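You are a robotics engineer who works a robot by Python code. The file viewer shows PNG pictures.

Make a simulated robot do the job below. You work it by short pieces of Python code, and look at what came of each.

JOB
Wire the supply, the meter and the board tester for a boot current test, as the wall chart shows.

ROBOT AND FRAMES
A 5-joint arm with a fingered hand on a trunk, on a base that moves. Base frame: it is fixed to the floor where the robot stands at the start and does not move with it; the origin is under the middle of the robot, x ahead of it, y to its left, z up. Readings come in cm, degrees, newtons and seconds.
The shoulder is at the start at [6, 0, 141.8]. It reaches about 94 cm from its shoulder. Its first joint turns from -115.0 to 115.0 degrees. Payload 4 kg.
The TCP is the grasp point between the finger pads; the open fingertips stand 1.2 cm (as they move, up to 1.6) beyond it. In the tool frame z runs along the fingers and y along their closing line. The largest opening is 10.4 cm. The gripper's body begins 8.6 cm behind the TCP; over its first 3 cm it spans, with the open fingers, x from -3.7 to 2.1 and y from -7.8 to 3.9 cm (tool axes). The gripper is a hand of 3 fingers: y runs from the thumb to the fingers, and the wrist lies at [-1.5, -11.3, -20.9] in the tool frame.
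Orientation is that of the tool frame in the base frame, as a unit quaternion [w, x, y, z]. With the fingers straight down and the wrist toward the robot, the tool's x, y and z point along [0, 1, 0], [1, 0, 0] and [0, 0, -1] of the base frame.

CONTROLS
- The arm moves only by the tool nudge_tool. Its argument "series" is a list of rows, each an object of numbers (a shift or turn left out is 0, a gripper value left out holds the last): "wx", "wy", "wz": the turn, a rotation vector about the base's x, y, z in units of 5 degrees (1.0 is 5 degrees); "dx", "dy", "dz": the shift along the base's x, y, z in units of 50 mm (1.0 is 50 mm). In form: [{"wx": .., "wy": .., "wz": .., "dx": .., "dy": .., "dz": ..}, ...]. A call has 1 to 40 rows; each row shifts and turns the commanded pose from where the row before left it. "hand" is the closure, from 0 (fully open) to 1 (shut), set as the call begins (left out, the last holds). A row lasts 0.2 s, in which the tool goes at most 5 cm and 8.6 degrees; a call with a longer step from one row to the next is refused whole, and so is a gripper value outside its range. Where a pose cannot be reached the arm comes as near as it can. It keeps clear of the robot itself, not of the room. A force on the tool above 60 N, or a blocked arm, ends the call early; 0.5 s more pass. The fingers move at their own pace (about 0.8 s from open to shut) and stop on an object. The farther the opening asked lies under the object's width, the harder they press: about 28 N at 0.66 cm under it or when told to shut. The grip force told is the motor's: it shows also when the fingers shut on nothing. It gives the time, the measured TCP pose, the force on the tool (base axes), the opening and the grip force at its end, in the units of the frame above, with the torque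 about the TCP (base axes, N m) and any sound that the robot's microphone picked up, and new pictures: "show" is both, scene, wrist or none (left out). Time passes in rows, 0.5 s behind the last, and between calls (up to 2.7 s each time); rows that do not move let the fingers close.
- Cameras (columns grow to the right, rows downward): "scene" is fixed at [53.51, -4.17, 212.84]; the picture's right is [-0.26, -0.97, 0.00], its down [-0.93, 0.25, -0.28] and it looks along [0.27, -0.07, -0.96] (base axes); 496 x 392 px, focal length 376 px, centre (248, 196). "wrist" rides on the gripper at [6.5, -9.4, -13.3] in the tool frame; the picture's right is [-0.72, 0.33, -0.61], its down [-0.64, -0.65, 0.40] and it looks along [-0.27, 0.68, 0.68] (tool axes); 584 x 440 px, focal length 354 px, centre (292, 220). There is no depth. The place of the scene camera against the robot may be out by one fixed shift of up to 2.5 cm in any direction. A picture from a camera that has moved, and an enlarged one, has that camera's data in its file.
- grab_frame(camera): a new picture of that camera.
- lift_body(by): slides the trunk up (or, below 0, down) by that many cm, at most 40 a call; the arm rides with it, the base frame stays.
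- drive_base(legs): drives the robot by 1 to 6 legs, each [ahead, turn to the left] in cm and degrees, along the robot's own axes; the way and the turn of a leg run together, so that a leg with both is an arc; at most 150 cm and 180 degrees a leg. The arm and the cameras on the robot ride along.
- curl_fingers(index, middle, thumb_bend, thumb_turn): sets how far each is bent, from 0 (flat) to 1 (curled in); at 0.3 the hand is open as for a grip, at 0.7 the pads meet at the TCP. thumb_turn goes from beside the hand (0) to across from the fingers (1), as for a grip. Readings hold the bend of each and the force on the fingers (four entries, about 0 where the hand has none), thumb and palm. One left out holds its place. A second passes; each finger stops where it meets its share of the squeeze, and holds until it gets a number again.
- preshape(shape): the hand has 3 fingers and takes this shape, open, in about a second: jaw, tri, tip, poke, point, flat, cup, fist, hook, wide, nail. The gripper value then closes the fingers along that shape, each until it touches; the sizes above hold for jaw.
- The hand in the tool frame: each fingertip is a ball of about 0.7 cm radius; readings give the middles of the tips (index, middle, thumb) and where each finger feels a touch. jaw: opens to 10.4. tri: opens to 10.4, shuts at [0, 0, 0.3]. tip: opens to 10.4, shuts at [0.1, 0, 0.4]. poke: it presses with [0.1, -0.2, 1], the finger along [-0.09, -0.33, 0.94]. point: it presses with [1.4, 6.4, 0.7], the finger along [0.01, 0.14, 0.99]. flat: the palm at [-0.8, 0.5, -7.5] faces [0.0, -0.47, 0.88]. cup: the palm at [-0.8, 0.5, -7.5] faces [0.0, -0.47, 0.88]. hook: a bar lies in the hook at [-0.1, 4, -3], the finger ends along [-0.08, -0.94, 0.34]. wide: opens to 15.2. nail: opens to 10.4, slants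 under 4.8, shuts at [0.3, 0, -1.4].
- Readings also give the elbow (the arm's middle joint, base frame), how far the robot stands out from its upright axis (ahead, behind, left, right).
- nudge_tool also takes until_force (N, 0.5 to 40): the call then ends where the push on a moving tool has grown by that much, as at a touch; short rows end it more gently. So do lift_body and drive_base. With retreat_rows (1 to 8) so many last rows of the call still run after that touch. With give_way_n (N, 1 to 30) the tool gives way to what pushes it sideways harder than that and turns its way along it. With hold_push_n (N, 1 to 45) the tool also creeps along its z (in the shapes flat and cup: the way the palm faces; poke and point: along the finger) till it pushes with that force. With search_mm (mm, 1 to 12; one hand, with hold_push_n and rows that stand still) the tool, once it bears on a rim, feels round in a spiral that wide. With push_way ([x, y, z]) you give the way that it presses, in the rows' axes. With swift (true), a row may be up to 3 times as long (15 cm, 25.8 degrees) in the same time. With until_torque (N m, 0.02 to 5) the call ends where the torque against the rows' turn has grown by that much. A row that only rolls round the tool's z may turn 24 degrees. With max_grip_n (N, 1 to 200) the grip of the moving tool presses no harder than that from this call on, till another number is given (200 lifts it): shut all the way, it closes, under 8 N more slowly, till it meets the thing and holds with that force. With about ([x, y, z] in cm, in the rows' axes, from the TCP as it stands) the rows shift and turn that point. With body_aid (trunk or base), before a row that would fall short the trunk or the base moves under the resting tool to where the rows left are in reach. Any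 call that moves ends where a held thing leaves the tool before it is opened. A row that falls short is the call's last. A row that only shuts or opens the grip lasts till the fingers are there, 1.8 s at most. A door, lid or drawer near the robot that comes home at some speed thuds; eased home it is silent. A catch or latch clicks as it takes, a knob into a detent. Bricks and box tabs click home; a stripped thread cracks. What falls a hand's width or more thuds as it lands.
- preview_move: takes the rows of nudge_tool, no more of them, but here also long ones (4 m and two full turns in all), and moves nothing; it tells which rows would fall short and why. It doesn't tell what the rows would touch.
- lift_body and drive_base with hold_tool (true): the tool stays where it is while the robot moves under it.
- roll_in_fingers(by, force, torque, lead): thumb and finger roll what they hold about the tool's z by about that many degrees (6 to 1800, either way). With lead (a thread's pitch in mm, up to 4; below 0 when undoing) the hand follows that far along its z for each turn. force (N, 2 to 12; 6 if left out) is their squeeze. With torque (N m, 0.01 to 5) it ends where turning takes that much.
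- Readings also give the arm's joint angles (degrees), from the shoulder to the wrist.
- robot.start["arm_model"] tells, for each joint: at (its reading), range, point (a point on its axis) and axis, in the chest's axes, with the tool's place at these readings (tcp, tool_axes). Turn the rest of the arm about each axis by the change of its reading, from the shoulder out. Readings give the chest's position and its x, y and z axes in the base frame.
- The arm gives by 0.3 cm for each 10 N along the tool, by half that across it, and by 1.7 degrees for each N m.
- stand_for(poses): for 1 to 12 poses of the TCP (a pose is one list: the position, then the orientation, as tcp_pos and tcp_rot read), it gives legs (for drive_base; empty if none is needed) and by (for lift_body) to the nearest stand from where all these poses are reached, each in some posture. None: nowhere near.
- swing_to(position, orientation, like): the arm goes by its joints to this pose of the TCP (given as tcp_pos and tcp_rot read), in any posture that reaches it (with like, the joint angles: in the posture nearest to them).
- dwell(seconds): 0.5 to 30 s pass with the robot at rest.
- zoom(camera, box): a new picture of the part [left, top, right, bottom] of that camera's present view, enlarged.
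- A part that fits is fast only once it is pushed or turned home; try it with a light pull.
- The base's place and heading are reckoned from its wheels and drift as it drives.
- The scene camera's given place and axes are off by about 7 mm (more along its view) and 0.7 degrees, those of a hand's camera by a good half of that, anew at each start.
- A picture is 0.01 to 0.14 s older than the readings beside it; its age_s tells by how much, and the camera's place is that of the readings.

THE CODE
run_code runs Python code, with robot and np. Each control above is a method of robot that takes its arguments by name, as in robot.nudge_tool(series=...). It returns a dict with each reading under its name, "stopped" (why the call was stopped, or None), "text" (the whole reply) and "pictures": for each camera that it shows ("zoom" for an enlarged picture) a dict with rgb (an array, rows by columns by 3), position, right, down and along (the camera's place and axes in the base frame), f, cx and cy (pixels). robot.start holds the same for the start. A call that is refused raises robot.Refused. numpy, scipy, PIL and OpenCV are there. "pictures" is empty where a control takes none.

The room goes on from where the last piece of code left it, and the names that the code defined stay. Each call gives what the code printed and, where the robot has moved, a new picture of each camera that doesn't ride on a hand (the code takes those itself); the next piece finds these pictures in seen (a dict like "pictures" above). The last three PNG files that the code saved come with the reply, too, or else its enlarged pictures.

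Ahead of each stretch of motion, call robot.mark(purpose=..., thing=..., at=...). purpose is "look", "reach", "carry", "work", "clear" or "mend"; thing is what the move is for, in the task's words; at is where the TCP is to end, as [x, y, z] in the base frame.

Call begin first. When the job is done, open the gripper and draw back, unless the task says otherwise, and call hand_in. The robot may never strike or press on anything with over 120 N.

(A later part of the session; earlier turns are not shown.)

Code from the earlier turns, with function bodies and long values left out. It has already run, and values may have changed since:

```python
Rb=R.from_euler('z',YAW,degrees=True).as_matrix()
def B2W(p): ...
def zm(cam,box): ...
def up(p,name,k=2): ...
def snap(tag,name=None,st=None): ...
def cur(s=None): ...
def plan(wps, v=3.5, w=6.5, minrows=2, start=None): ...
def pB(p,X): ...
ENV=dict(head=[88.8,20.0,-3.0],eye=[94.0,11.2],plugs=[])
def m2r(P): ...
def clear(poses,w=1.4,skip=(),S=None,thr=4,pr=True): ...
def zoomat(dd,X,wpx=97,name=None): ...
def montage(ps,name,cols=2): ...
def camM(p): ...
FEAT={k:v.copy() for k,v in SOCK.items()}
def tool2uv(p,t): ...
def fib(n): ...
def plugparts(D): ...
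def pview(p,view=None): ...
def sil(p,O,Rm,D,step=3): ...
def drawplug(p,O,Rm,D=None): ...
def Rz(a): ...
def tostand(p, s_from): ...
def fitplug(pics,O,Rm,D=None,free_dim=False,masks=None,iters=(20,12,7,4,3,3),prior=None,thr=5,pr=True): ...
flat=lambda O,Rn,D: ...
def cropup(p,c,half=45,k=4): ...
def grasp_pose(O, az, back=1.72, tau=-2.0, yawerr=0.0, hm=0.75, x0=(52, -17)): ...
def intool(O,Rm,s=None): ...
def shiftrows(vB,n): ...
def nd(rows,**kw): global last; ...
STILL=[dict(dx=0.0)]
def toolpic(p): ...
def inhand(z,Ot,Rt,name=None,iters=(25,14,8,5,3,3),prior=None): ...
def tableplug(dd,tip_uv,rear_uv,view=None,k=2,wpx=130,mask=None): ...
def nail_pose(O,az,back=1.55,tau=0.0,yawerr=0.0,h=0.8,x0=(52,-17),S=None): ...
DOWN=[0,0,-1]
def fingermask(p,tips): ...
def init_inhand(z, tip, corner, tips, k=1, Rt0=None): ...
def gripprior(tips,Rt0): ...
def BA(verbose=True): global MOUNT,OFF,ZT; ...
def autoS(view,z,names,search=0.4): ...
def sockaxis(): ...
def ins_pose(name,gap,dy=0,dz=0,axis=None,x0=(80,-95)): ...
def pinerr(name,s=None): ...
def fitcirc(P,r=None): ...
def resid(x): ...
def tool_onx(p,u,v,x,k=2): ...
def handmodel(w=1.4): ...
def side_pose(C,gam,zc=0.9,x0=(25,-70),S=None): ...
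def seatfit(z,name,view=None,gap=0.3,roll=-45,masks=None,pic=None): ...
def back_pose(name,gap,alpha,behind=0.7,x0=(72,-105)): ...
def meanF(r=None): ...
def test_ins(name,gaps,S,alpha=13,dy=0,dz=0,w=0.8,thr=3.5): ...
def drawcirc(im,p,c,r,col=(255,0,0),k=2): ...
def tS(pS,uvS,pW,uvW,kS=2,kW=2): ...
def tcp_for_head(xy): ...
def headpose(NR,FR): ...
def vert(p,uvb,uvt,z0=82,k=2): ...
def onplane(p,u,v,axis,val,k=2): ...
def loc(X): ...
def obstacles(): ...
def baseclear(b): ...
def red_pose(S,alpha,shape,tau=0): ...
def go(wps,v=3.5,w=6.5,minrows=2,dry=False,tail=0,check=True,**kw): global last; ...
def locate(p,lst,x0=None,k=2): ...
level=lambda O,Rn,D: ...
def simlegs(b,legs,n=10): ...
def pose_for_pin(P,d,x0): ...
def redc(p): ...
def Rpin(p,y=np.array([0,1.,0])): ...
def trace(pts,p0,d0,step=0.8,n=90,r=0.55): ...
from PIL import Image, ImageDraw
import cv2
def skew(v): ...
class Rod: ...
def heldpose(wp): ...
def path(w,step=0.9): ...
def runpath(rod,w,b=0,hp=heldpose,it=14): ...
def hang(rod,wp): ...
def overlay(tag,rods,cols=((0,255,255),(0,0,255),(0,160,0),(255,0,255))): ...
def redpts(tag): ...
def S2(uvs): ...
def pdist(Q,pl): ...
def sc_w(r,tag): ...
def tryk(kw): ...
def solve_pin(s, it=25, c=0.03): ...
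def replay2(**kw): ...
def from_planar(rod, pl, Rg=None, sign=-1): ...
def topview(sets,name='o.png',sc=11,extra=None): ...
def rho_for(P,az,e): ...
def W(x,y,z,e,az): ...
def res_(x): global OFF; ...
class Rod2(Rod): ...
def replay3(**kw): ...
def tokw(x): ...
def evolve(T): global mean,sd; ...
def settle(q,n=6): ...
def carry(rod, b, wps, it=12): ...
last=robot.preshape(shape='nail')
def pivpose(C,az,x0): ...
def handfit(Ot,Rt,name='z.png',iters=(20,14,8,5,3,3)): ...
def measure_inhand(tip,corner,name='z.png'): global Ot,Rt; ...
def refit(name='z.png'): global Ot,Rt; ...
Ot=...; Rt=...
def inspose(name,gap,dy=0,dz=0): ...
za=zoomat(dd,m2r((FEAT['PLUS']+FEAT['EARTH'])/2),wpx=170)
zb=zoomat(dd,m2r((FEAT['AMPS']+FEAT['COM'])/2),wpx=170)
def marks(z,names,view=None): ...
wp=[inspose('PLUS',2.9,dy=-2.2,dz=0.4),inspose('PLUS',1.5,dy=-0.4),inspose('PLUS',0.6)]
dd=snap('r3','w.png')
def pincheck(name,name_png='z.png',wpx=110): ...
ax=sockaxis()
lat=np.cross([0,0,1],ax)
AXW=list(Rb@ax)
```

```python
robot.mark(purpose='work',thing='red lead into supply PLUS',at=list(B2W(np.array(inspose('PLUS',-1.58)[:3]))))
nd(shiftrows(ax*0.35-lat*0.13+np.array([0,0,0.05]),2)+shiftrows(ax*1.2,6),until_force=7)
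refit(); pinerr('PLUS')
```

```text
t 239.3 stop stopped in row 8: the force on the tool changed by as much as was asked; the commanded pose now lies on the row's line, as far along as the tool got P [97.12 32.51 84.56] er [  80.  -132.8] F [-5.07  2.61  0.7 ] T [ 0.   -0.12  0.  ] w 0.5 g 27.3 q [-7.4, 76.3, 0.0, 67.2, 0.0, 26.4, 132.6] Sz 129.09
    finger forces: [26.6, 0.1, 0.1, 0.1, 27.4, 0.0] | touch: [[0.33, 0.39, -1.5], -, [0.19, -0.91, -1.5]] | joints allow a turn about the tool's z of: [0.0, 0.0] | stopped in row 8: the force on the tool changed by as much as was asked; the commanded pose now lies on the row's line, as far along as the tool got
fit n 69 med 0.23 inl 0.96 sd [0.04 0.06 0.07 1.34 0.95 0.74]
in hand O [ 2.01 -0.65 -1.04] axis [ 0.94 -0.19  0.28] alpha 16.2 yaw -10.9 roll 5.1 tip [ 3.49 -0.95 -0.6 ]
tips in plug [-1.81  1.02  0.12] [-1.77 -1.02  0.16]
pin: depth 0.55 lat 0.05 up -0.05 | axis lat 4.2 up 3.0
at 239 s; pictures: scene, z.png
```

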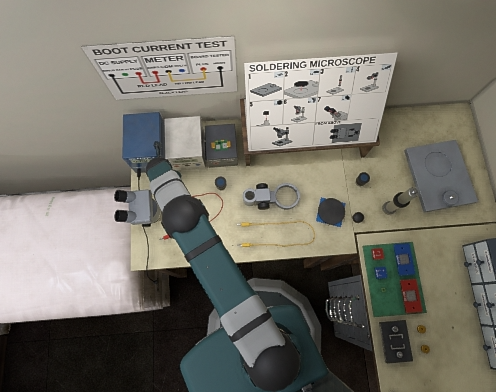

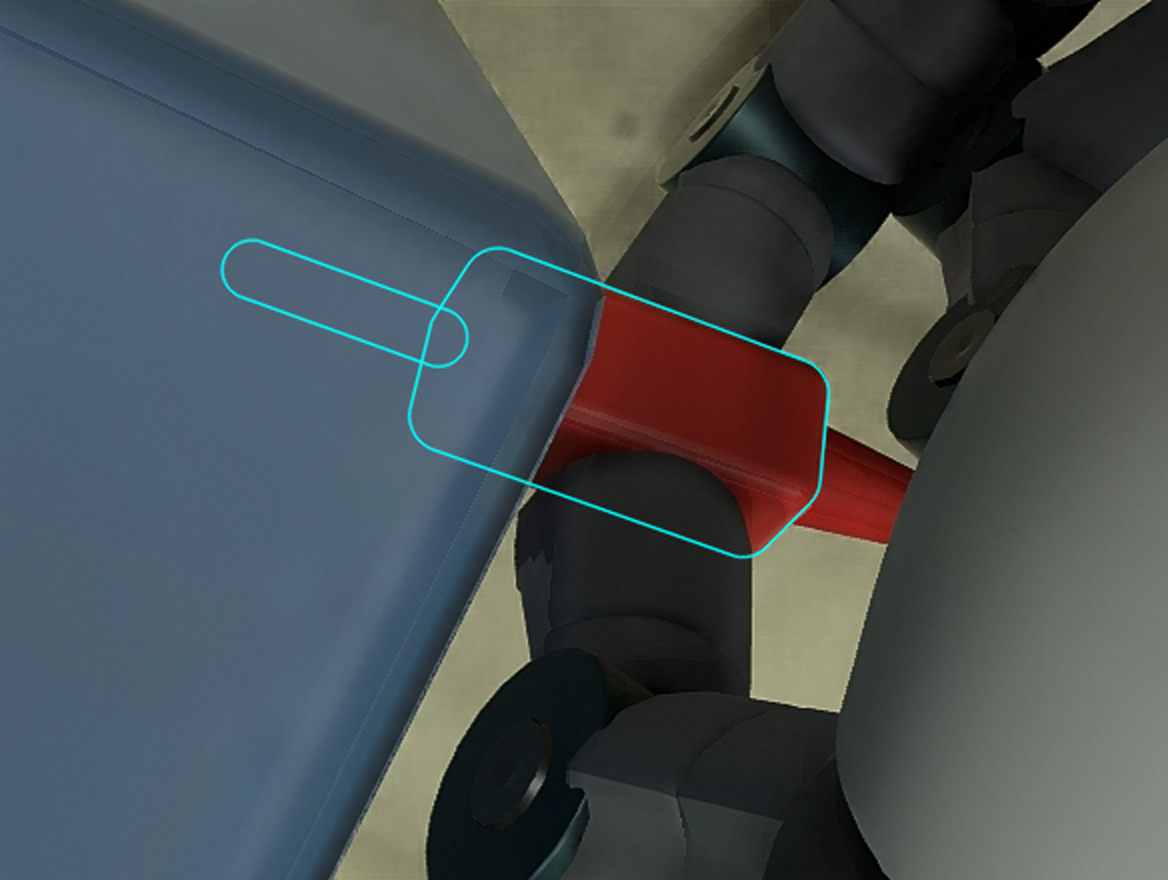

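```python
nd(shiftrows(lat*0.13+np.array([0,0,0.03]),1)+STILL*12,hold_push_n=20,push_way=AXW)
print(last['text'].split('\n')[-3:], [l for l in last['text'].split('\n') if 'sound' in l])
refit(); pinerr('PLUS')
```

```text
t 242.2 stop None P [97.63 32.51 84.65] er [  80.1 -132.5] F [-20.39   2.39   3.9 ] T [-0.1  -0.19 -0.19] w 0.5 g 28.2 q [-7.1, 77.5, 0.0, 64.5, 0.0, 28.2, 132.5] Sz 129.13
    mean force: [-16.04, 5.32, 2.38] | finger forces: [22.6, 0.1, 0.0, 0.0, 29.7, 0.0] | touch: [[0.27, 0.28, -1.47], -, [0.01, -0.83, -1.55]] | joints allow a turn about the tool's z of: [0.0, 0.0]
['stands out: [75.1, 28.6, 32.6, 32.6]', 'chest position: [33.5, -8.52, 129.13]', 'chest axes: [[0.9835, 0.181, 0.0019], [-0.181, 0.9835, -0.0011], [-0.0021, 0.0007, 1.0]]'] []
fit n 58 med 0.26 inl 0.9 sd [0.04 0.06 0.07 1.88 1.49 1.18]
in hand O [ 1.85 -0.34 -0.89] axis [ 0.93 -0.01  0.38] alpha 22.3 yaw -0.7 roll 1.7 tip [ 3.31 -0.36 -0.3 ]
tips in plug [-1.48  1.01  0.1 ] [-1.98 -1.    0.07]
pin: depth 0.91 lat -0.13 up -0.62 | axis lat 0.9 up -8.4
at 242 s; pictures: scene, z.png
```

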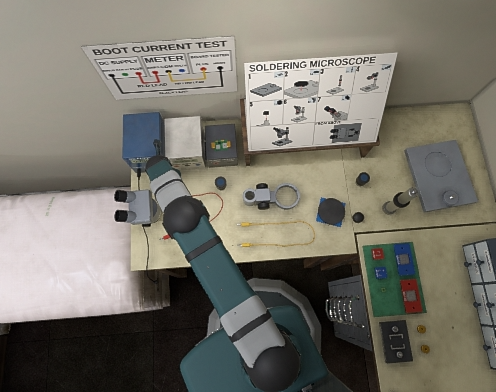

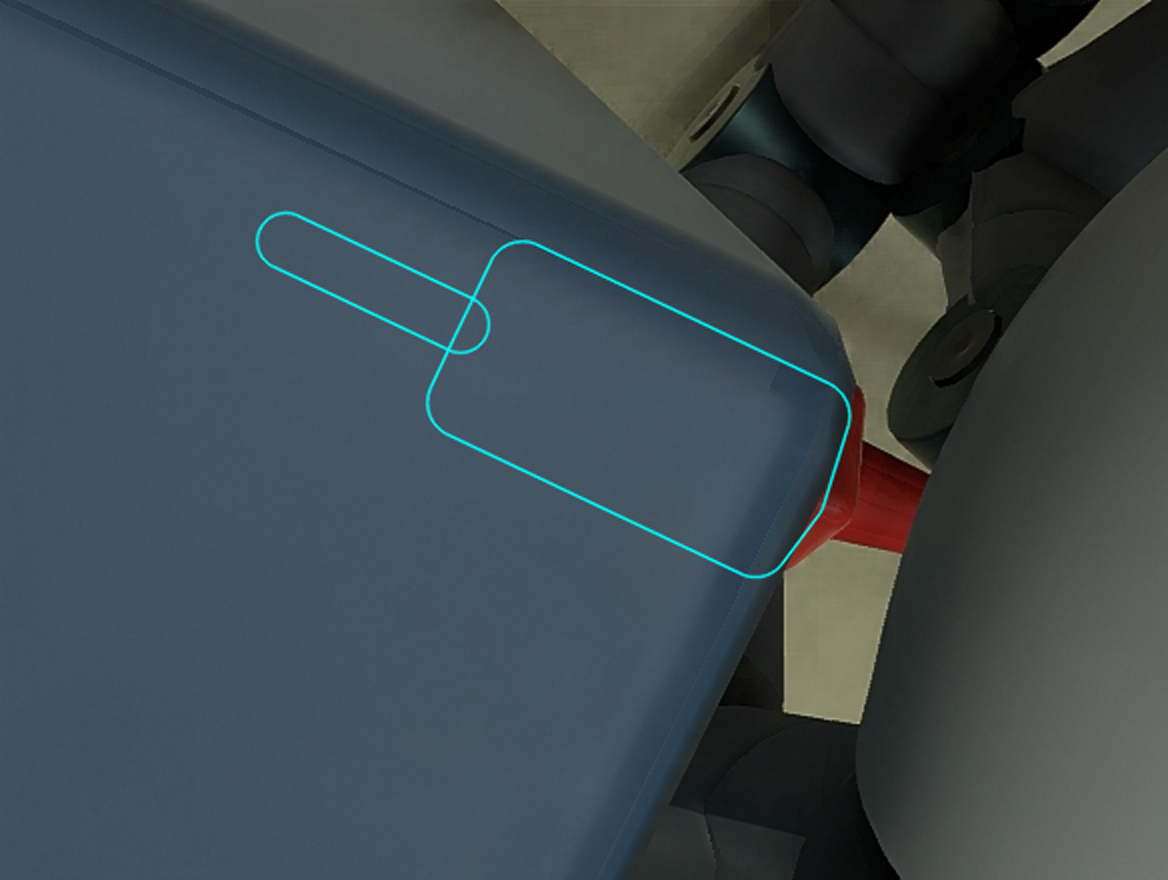

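```python
nd(shiftrows(lat*0.08+np.array([0,0,0.12]),1)+STILL*7,hold_push_n=25,push_way=AXW)
print([l for l in last['text'].split('\n') if 'sound' in l or 'snap' in l or 'click' in l])
zg=zm('wrist',[215,215,360,350]); up(zg,'z.png',2); print(last['fingertips'])
```

```text
t 244.2 stop None P [98.04 32.54 84.72] er [  80.2 -132.4] F [-22.8    2.75   1.6 ] T [-0.05 -0.25 -0.31] w 0.44 g 28.1 q [-7.0, 77.8, 0.0, 63.7, 0.0, 28.8, 132.5] Sz 129.13
    mean force: [-22.25, 7.18, 2.12] | finger forces: [24.3, 0.0, 0.0, 0.0, 29.3, 0.0] | touch: [[0.33, 0.33, -1.34], -, [-0.23, -0.77, -1.65]] | joints allow a turn about the tool's z of: [0.0, 0.0]
[]
[[0.44, 0.69, -1.33], [-0.89, -0.17, -5.95], [-0.31, -1.24, -1.56]]
at 244 s; pictures: scene, z.png
```

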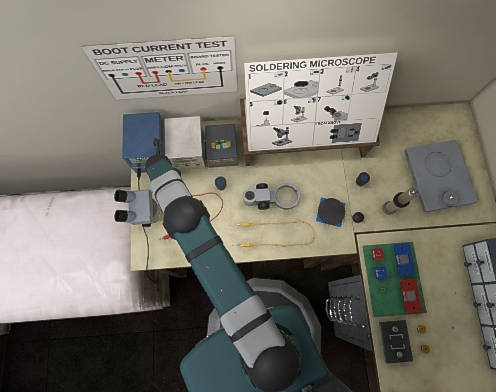

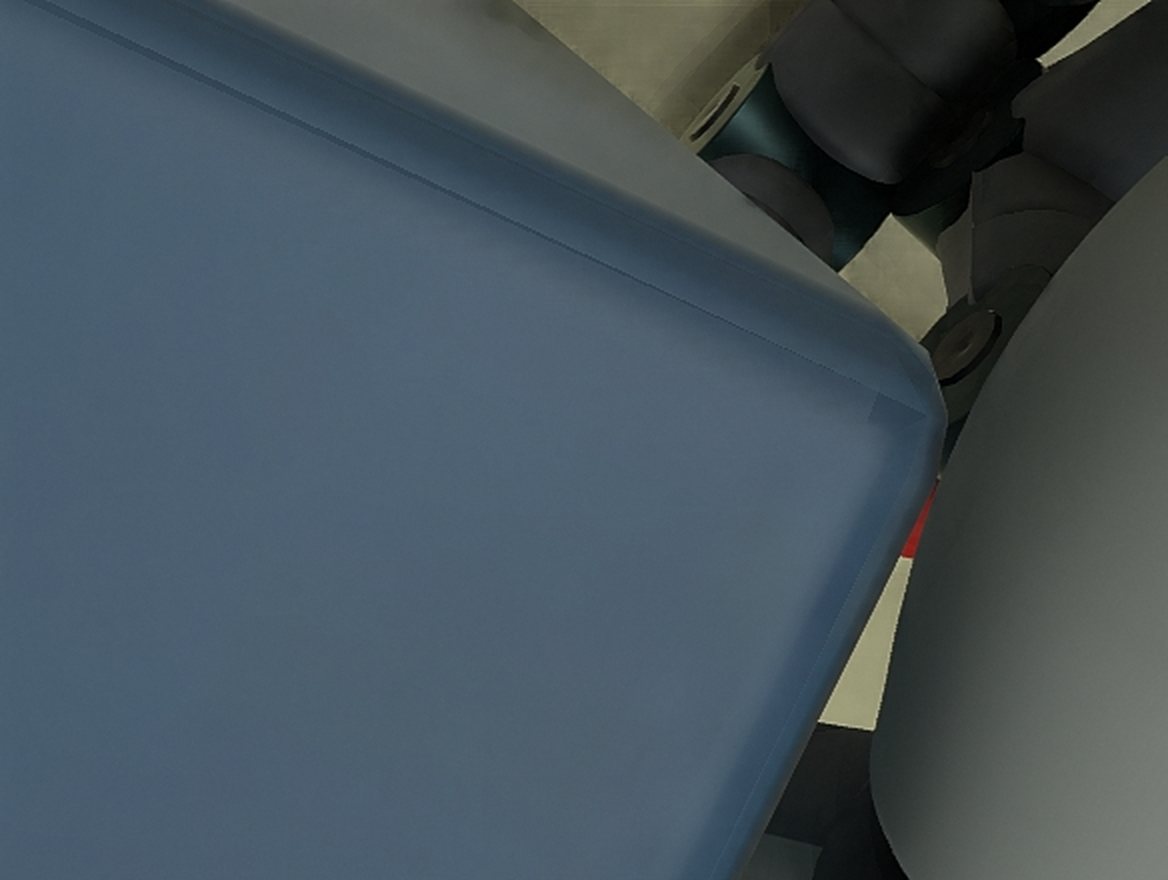

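```python
nd(shiftrows(-ax*0.75,2))
print(last['fingertips'])
zg=zm('wrist',[215,215,360,350]); up(zg,'z.png',2)
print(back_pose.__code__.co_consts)
for al in (15,20):
    o=back_pose('PLUS',0.54,al); print(o)
```

```text
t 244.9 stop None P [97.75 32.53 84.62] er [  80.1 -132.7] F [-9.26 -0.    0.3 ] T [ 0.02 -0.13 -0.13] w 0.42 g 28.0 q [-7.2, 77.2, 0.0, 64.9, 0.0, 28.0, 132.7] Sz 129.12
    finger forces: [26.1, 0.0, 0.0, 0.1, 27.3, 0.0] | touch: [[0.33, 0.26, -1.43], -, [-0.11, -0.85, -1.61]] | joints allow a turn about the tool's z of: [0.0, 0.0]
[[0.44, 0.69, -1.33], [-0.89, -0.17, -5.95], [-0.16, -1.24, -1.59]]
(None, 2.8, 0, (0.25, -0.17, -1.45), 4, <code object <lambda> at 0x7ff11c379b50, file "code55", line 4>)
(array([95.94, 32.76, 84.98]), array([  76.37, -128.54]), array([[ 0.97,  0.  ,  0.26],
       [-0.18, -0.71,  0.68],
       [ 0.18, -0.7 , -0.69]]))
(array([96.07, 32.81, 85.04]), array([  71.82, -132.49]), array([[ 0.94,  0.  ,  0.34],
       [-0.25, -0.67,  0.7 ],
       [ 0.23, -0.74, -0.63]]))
at 245 s; pictures: scene, z.png
```

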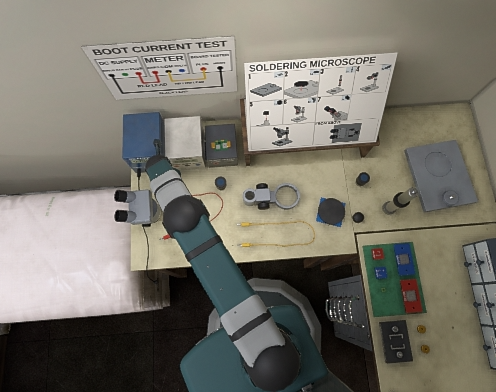

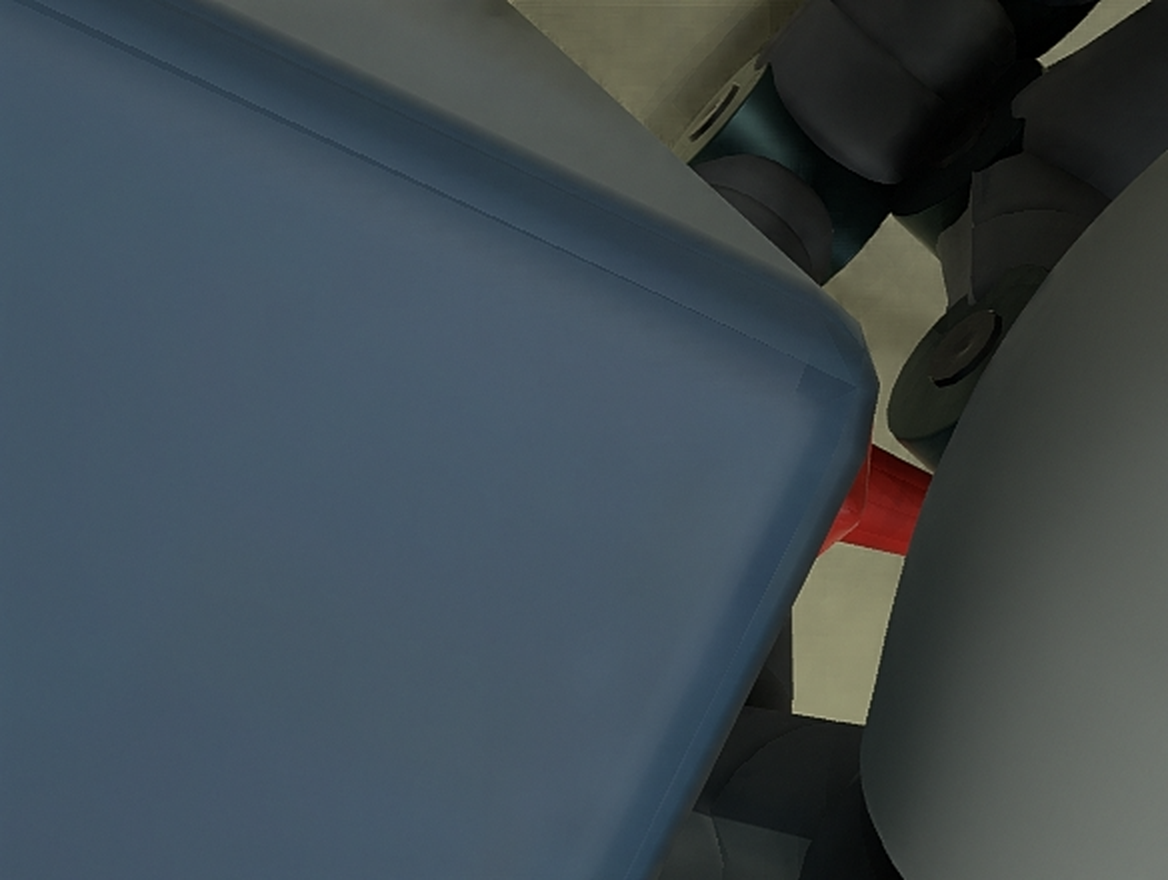

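```python
Pb,erb,Mb=back_pose('PLUS',0.6,15)
wp=[(*Pb,*erb)]; clear(plan(wp,v=0.8,w=3)[0],w=2.2,thr=2.5)
nd(STILL*1,hand=0.79)
go(wp,v=0.8,w=3,tail=1)
dd=snap('r4','w.png'); z=zoomat(dd,m2r(FEAT['PLUS'])-ax*2.2,wpx=145)
o=seatfit(z,'PLUS',None,0.55,45); print(type(o))
def show(o,name='z.png'):
    for q in (o if isinstance(o,tuple) else (o,)):
        if isinstance(q,np.ndarray) and q.ndim==3: Image.fromarray(cv2.resize(q,None,fx=2,fy=2,interpolation=cv2.INTER_CUBIC)).save(name)
show(o)
```

```text
clear {'table': (1.5, 'index', 0), 'supply': (1.3, 'thumb', 0), 'meter': (1.9, 'index', 0), 'head': (2.1, 'body', 4)} n 5
t 247.3 stop None P [97.71 32.5  84.61] er [  80.2 -132.5] F [0.39 0.07 0.2 ] T [0.02 0.   0.03] w 2.36 g 0.1 q [-7.2, 77.0, 0.0, 65.4, 0.0, 27.7, 132.7] Sz 129.06
    mean force: [-1.07, 0.68, 0.55] | finger forces: [0.1, 0.3, 0.0, 0.1, 0.0, 0.0] | joints allow a turn about the tool's z of: [0.0, 0.0]
t 248.7 stop None P [96.13 33.03 85.16] er [  76.2 -128.9] F [-0.07 -0.72  0.1 ] T [ 0.01 -0.02  0.  ] w 2.11 g 0.2 q [-8.1, 73.7, 0.0, 73.6, 0.0, 18.9, 128.8] Sz 129.06
   err [0.24 0.26 0.18] [ 0.2  -0.11 -0.18]
    finger forces: [0.0, 0.0, 0.0, 0.0, 0.1, 0.0] | joints allow a turn about the tool's z of: [0.0, 0.0]
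fit n 257 med 0.27 inl 0.98 sd [0.   0.   0.01 0.88 0.37 0.28]
PLUS gap 0.72 O [99.13 32.   86.13] ypr [ 1.31 -2.41 45.42]
<class 'tuple'>
at 249 s; pictures: scene, w.png, z.png
```

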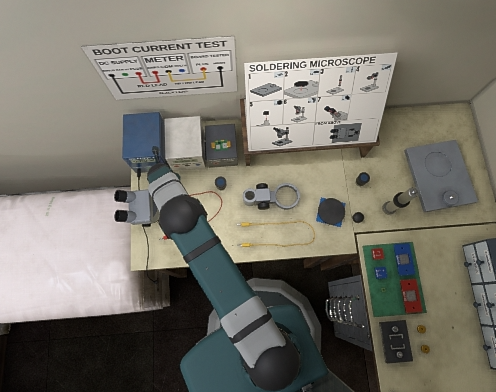

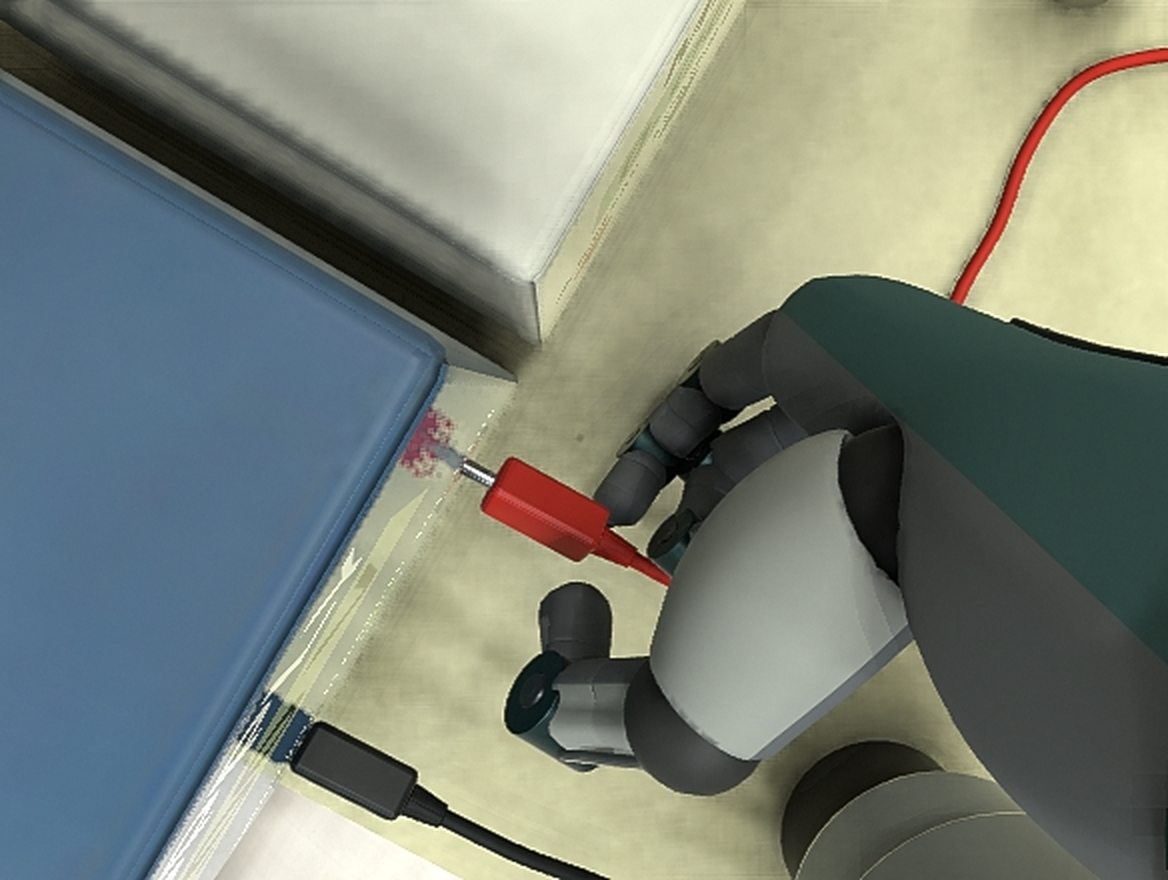

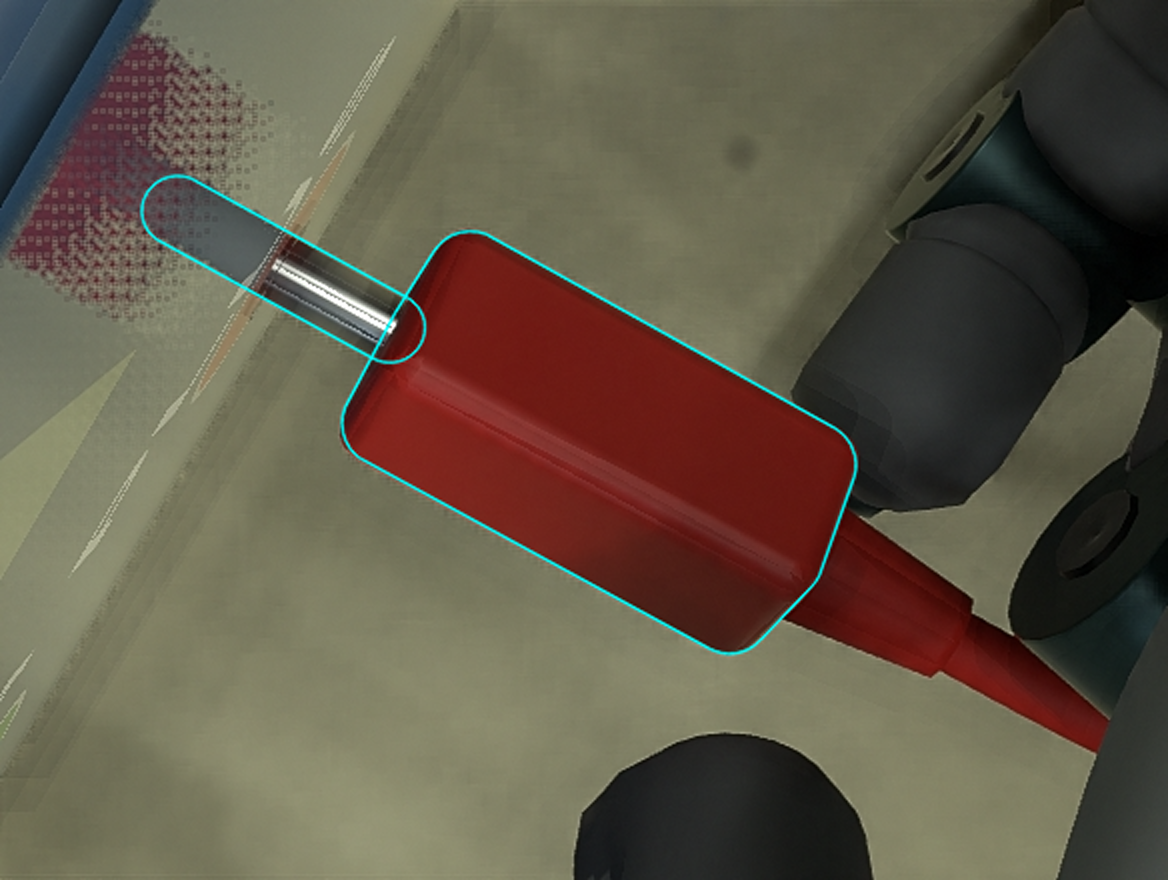

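```python
print([type(q) for q in o])
Os,Rs_=[q for q in o if isinstance(q,np.ndarray) and q.shape==(3,)][0],[q for q in o if isinstance(q,np.ndarray) and q.shape==(3,3)][0]
P,M=cur(); midc=np.array([0.28,-0.25,-1.45]); rel=Rs_.T@(P+M@midc-Os); print(rel)
dv=Rs_@(np.array([-3.5,0,0])-rel); print(dv)
nd(shiftrows(dv,2))
nd(STILL*4,hand=1,max_grip_n=20)
P,M=cur(); print([np.round(Rs_.T@(P+M@np.array(t)-Os),2) for t in last['fingertips']])
zg=zm('wrist',[215,215,360,350]); up(zg,'z.png',2)
```

```text
[<class 'numpy.ndarray'>, <class 'numpy.ndarray'>, <class 'numpy.ndarray'>]
[-3.1   0.44  0.1 ]
[-0.38 -0.25 -0.4 ]
t 249.4 stop None P [95.84 32.78 84.62] er [  76.  -128.7] F [ 0.31 -0.04 -0.4 ] T [ 0.01 -0.01 -0.01] w 2.11 g 0.1 q [-7.9, 74.0, 0.0, 74.1, 0.0, 18.0, 128.7] Sz 129.06
    finger forces: [0.1, 0.0, 0.1, 0.0, 0.0, 0.0] | joints allow a turn about the tool's z of: [0.0, 0.0]
t 251.5 stop None P [95.83 32.66 84.55] er [  76.2 -128.6] F [-4.23  0.84 -0.5 ] T [-0.01  0.02 -0.08] w 0.02 g 18.4 q [-8.0, 74.0, 0.0, 74.3, 0.0, 18.0, 128.9] Sz 129.05
    mean force: [-1.14, 0.17, 0.0] | finger forces: [11.3, 0.1, 0.0, 0.0, 9.5, 0.0] | touch: [[0.8, 0.22, -1.5], -, [0.56, -0.48, -1.73]] | joints allow a turn about the tool's z of: [0.0, 0.0]
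[array([-3.09, -1.01,  0.01]), array([-5.58, -0.03,  3.73]), array([-3.42,  0.52,  0.07])]
at 251 s; pictures: scene, z.png
```

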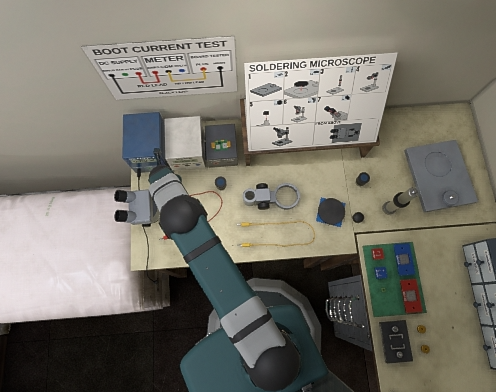

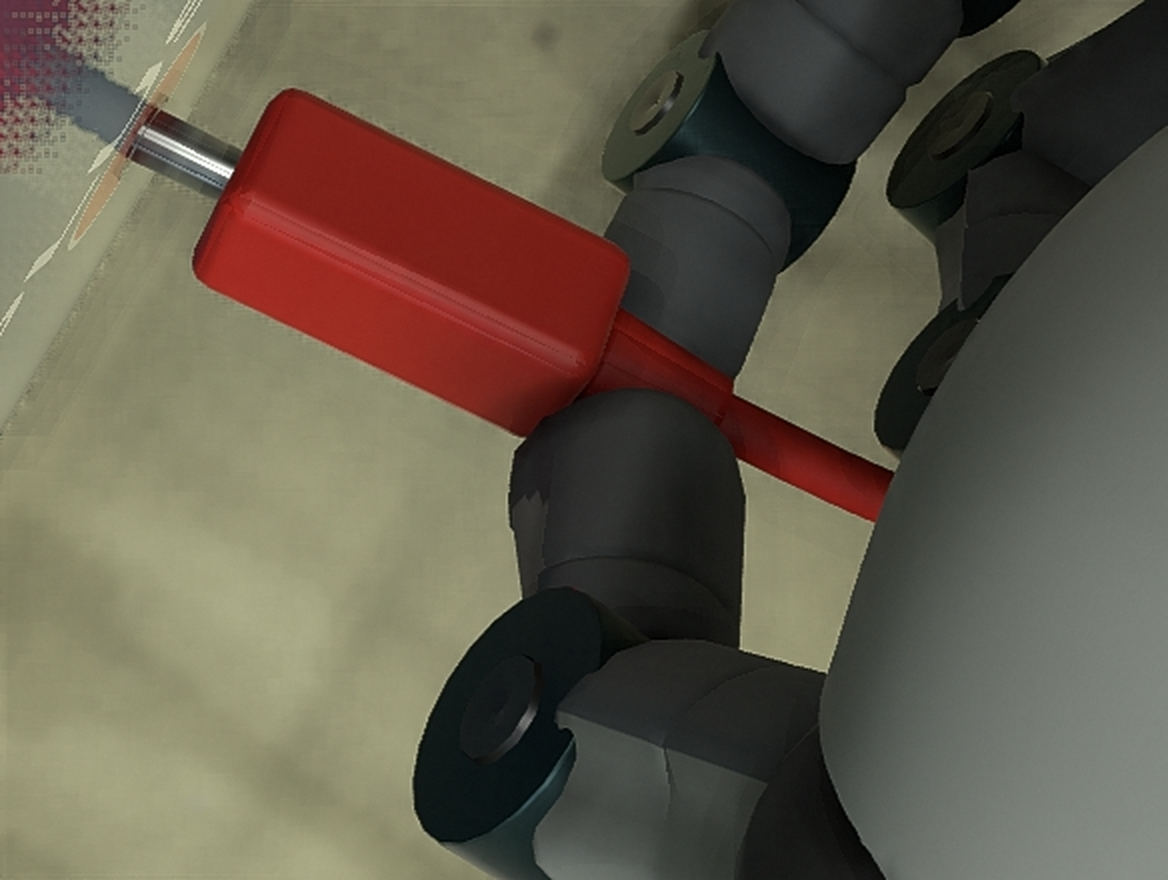

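```python
nd(STILL*10,hold_push_n=20,push_way=AXW)
def sounds(): print('SOUND:',[l for l in last['text'].split('\n') if 'sound' in l.lower() or 'snap' in l or 'click' in l or 'heard' in l])
sounds()
zg=zm('wrist',[215,215,360,350]); up(zg,'z.png',2); print(last['fingertips'])
```

```text
t 253.7 stop None P [96.1  32.66 84.49] er [  76.4 -128.6] F [-20.93   6.36   1.1 ] T [-0.14 -0.19 -0.24] w 0.01 g 20.5 q [-7.7, 74.6, 0.0, 73.0, 0.0, 18.9, 128.7] Sz 129.17
    mean force: [-16.34, 7.87, 0.38] | finger forces: [25.6, 0.0, 0.0, 0.0, 18.3, 0.0] | touch: [[0.64, 0.32, -1.33], -, [0.32, -0.57, -1.75]] | joints allow a turn about the tool's z of: [0.0, 0.0]
SOUND: []
[[0.45, 0.38, -1.45], [-0.87, -0.3, -5.87], [0.09, -0.94, -1.64]]
at 254 s; pictures: scene, z.png
```

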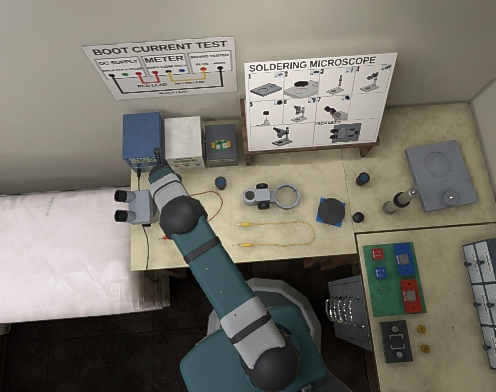

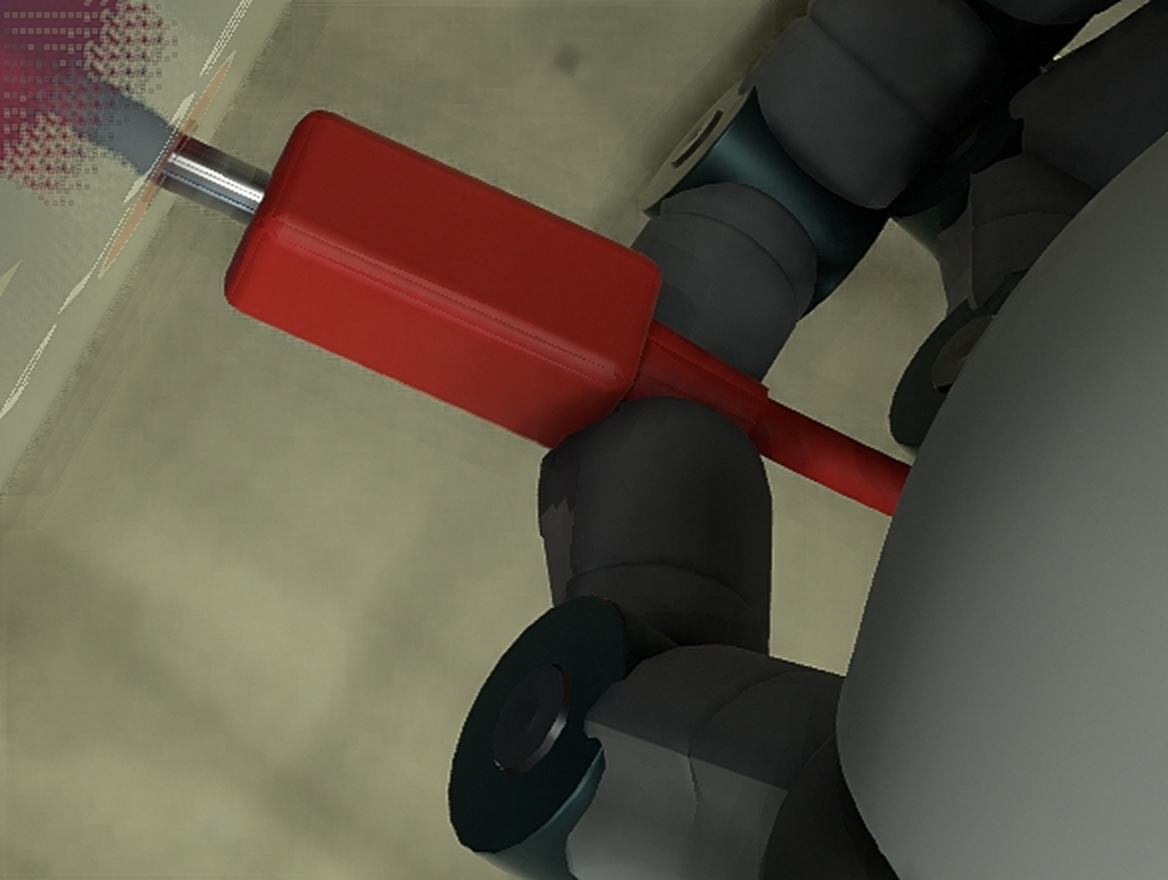

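```python
nd(shiftrows(lat*0.5+np.array([0,0,0.08]),5)+STILL*5,hold_push_n=20,push_way=AXW); sounds()
zg=zm('wrist',[200,200,360,350]); up(zg,'z.png',2); print(last['fingertips'])
```

```text
t 255.9 stop None P [96.15 33.05 84.57] er [  76.5 -129. ] F [-19.84   2.19   0.2 ] T [-0.04 -0.18 -0.32] w 0.01 g 19.9 q [-8.0, 75.0, 0.0, 72.1, 0.0, 19.4, 129.1] Sz 129.17
    mean force: [-17.91, 4.84, -0.09] | finger forces: [25.7, 0.0, 0.1, 0.0, 14.4, 0.0] | touch: [[0.7, 0.29, -1.46], -, [0.44, -0.29, -1.82]] | joints allow a turn about the tool's z of: [0.0, 0.0]
SOUND: []
[[0.45, 0.38, -1.45], [-0.87, -0.3, -5.87], [0.24, -0.71, -1.7]]
at 256 s; pictures: scene, z.png
```

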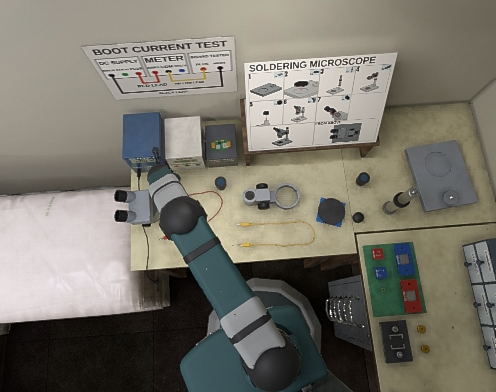

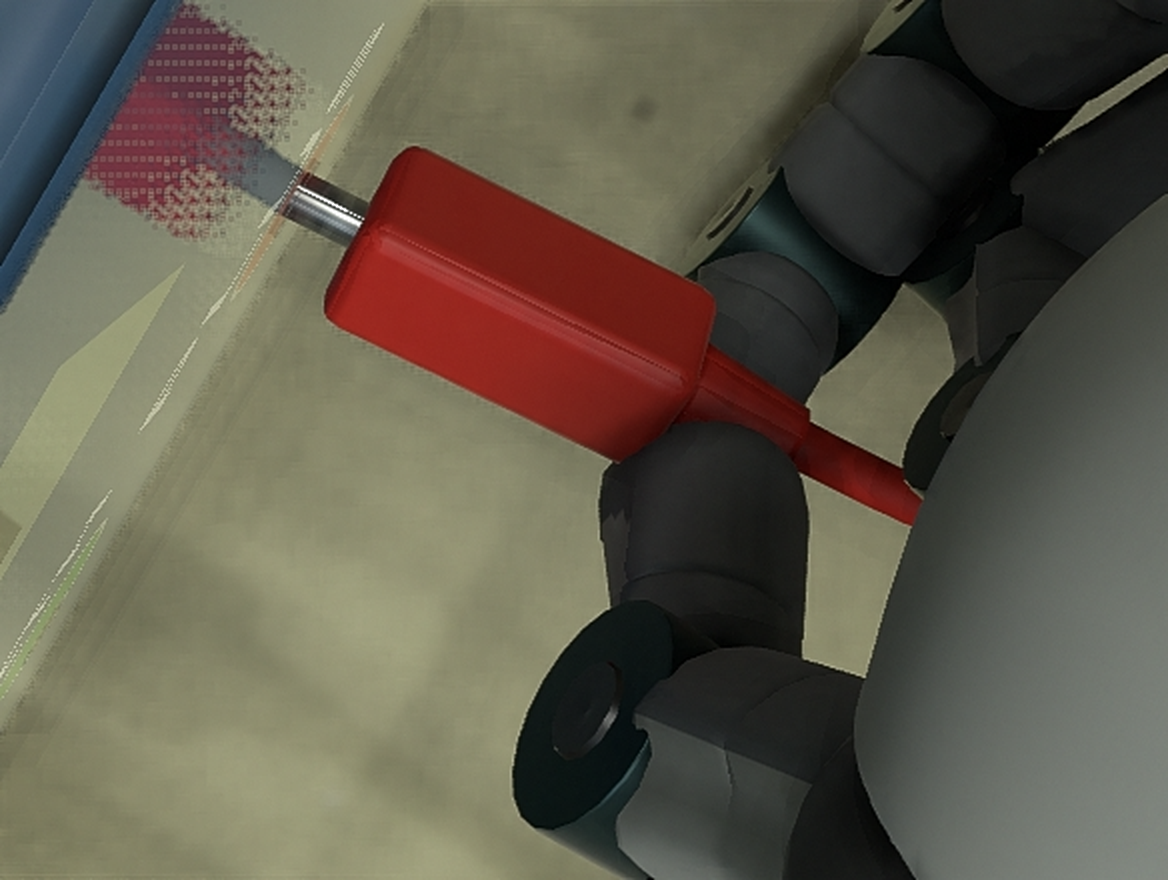

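```python
def tauS(name,pr=True):
    P,M=cur(); F=Rb.T@np.array(last['wrist_force']); T=Rb.T@np.array(last['ft_torque'])*100
    S=m2r(FEAT[name])+ax*0.45; t=T+np.cross(P-S,F); d=-(P-S)@ax
    dF=np.array([t[2]/d,-t[1]/d])
    if pr: print('F',np.round(F,1),'moment at socket',np.round(t,1),'want dF(lat,up)',np.round(dF,1))
    return F,t,dF
tauS('PLUS')
nd(shiftrows(lat*0.33+np.array([0,0,0.28]),4)+STILL*5,hold_push_n=20,push_way=AXW); sounds(); tauS('PLUS')
zg=zm('wrist',[200,200,360,350]); up(zg,'z.png',2); print(last['fingertips'])
```

```text
F [-19.8   2.2   0.2] moment at socket [ -0.1  14.  -17.8] want dF(lat,up) [-4.3 -3.4]
t 257.9 stop None P [96.72 33.44 84.73] er [  76.5 -128.9] F [-20.56   2.77  -2.2 ] T [ 0.03 -0.19 -0.32] w 0.01 g 20.1 q [-8.1, 75.5, 0.0, 70.2, 0.0, 20.9, 129.0] Sz 129.16
    mean force: [-16.07, 4.21, -2.86] | finger forces: [38.2, 0.0, 0.0, 0.0, 0.1, 0.0] | touch: [[0.53, 0.12, -1.2], -, -] | joints allow a turn about the tool's z of: [0.0, 0.0] | heard: snap
SOUND: ['heard: snap']
F [-20.6   2.8  -2.2] moment at socket [ 4.   2.5 -9.7] want dF(lat,up) [-2.7 -0.7]
[[0.35, 0.18, -1.38], [-0.87, -0.3, -5.87], [0.23, -0.62, -1.6]]
at 258 s; pictures: scene, z.png
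```

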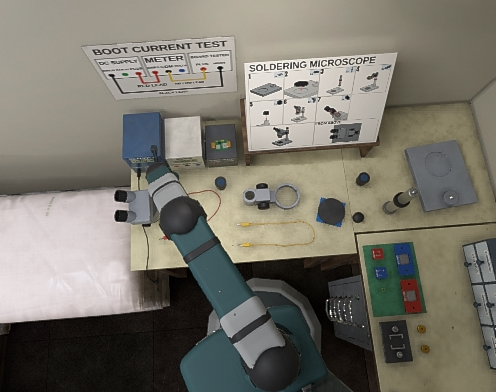

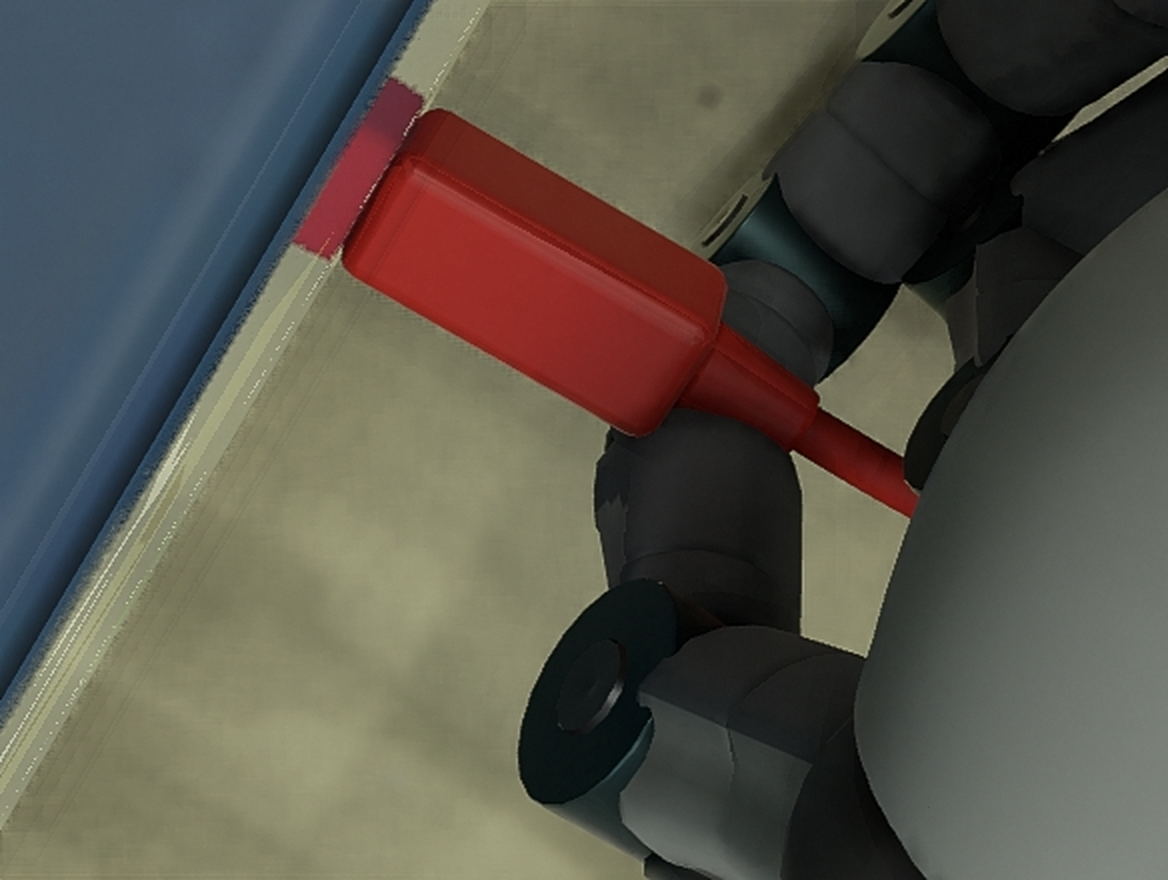

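```python
robot.mark(purpose='clear',thing='red lead',at=list(B2W(np.array([93.5,28.5,89.5]))))
nd(shiftrows(-ax*0.9-lat*0.5+np.array([0,0,-0.05]),2))
nd(STILL*1,hand=0.76)
dd=snap('r5','w.png'); z=zoomat(dd,m2r(FEAT['PLUS'])-ax*1.8,wpx=145)
o=seatfit(z,'PLUS',None,0.05,65); show(o)
zs=zm('scene',[130,165,270,276]); up(zs,'zs.png',2)
ENV['plugs']=[39.8,32.2]
```

```text
t 258.6 stop None P [96.51 33.35 84.79] er [  76.2 -128.8] F [-7.23  4.95 -0.7 ] T [ 0.01  0.   -0.05] w 0.01 g 20.1 q [-8.1, 74.7, 0.0, 72.0, 0.0, 19.6, 128.8] Sz 129.07
    finger forces: [0.0, 0.0, 0.0, 0.0, 0.0, 0.0] | joints allow a turn about the tool's z of: [0.0, 0.0]
t 261.2 stop None P [96.56 33.29 84.69] er [  76.3 -128.7] F [0.14 0.33 0.6 ] T [-0.04 -0.02 -0.03] w 2.57 g 0.0 q [-8.1, 74.8, 0.0, 71.8, 0.0, 19.6, 128.8] Sz 129.02
    mean force: [-0.39, 0.81, -0.11] | finger forces: [0.0, 0.1, 0.0, 0.1, 0.0, 0.0] | joints allow a turn about the tool's z of: [0.0, 0.0]
fit n 210 med 0.34 inl 0.96 sd [0.   0.   0.01 3.61 0.33 0.34]
PLUS gap 0.09 O [99.76 31.97 86.18] ypr [ 0.87  2.46 53.71]
at 261 s; pictures: scene, w.png, z.png, zs.png
```

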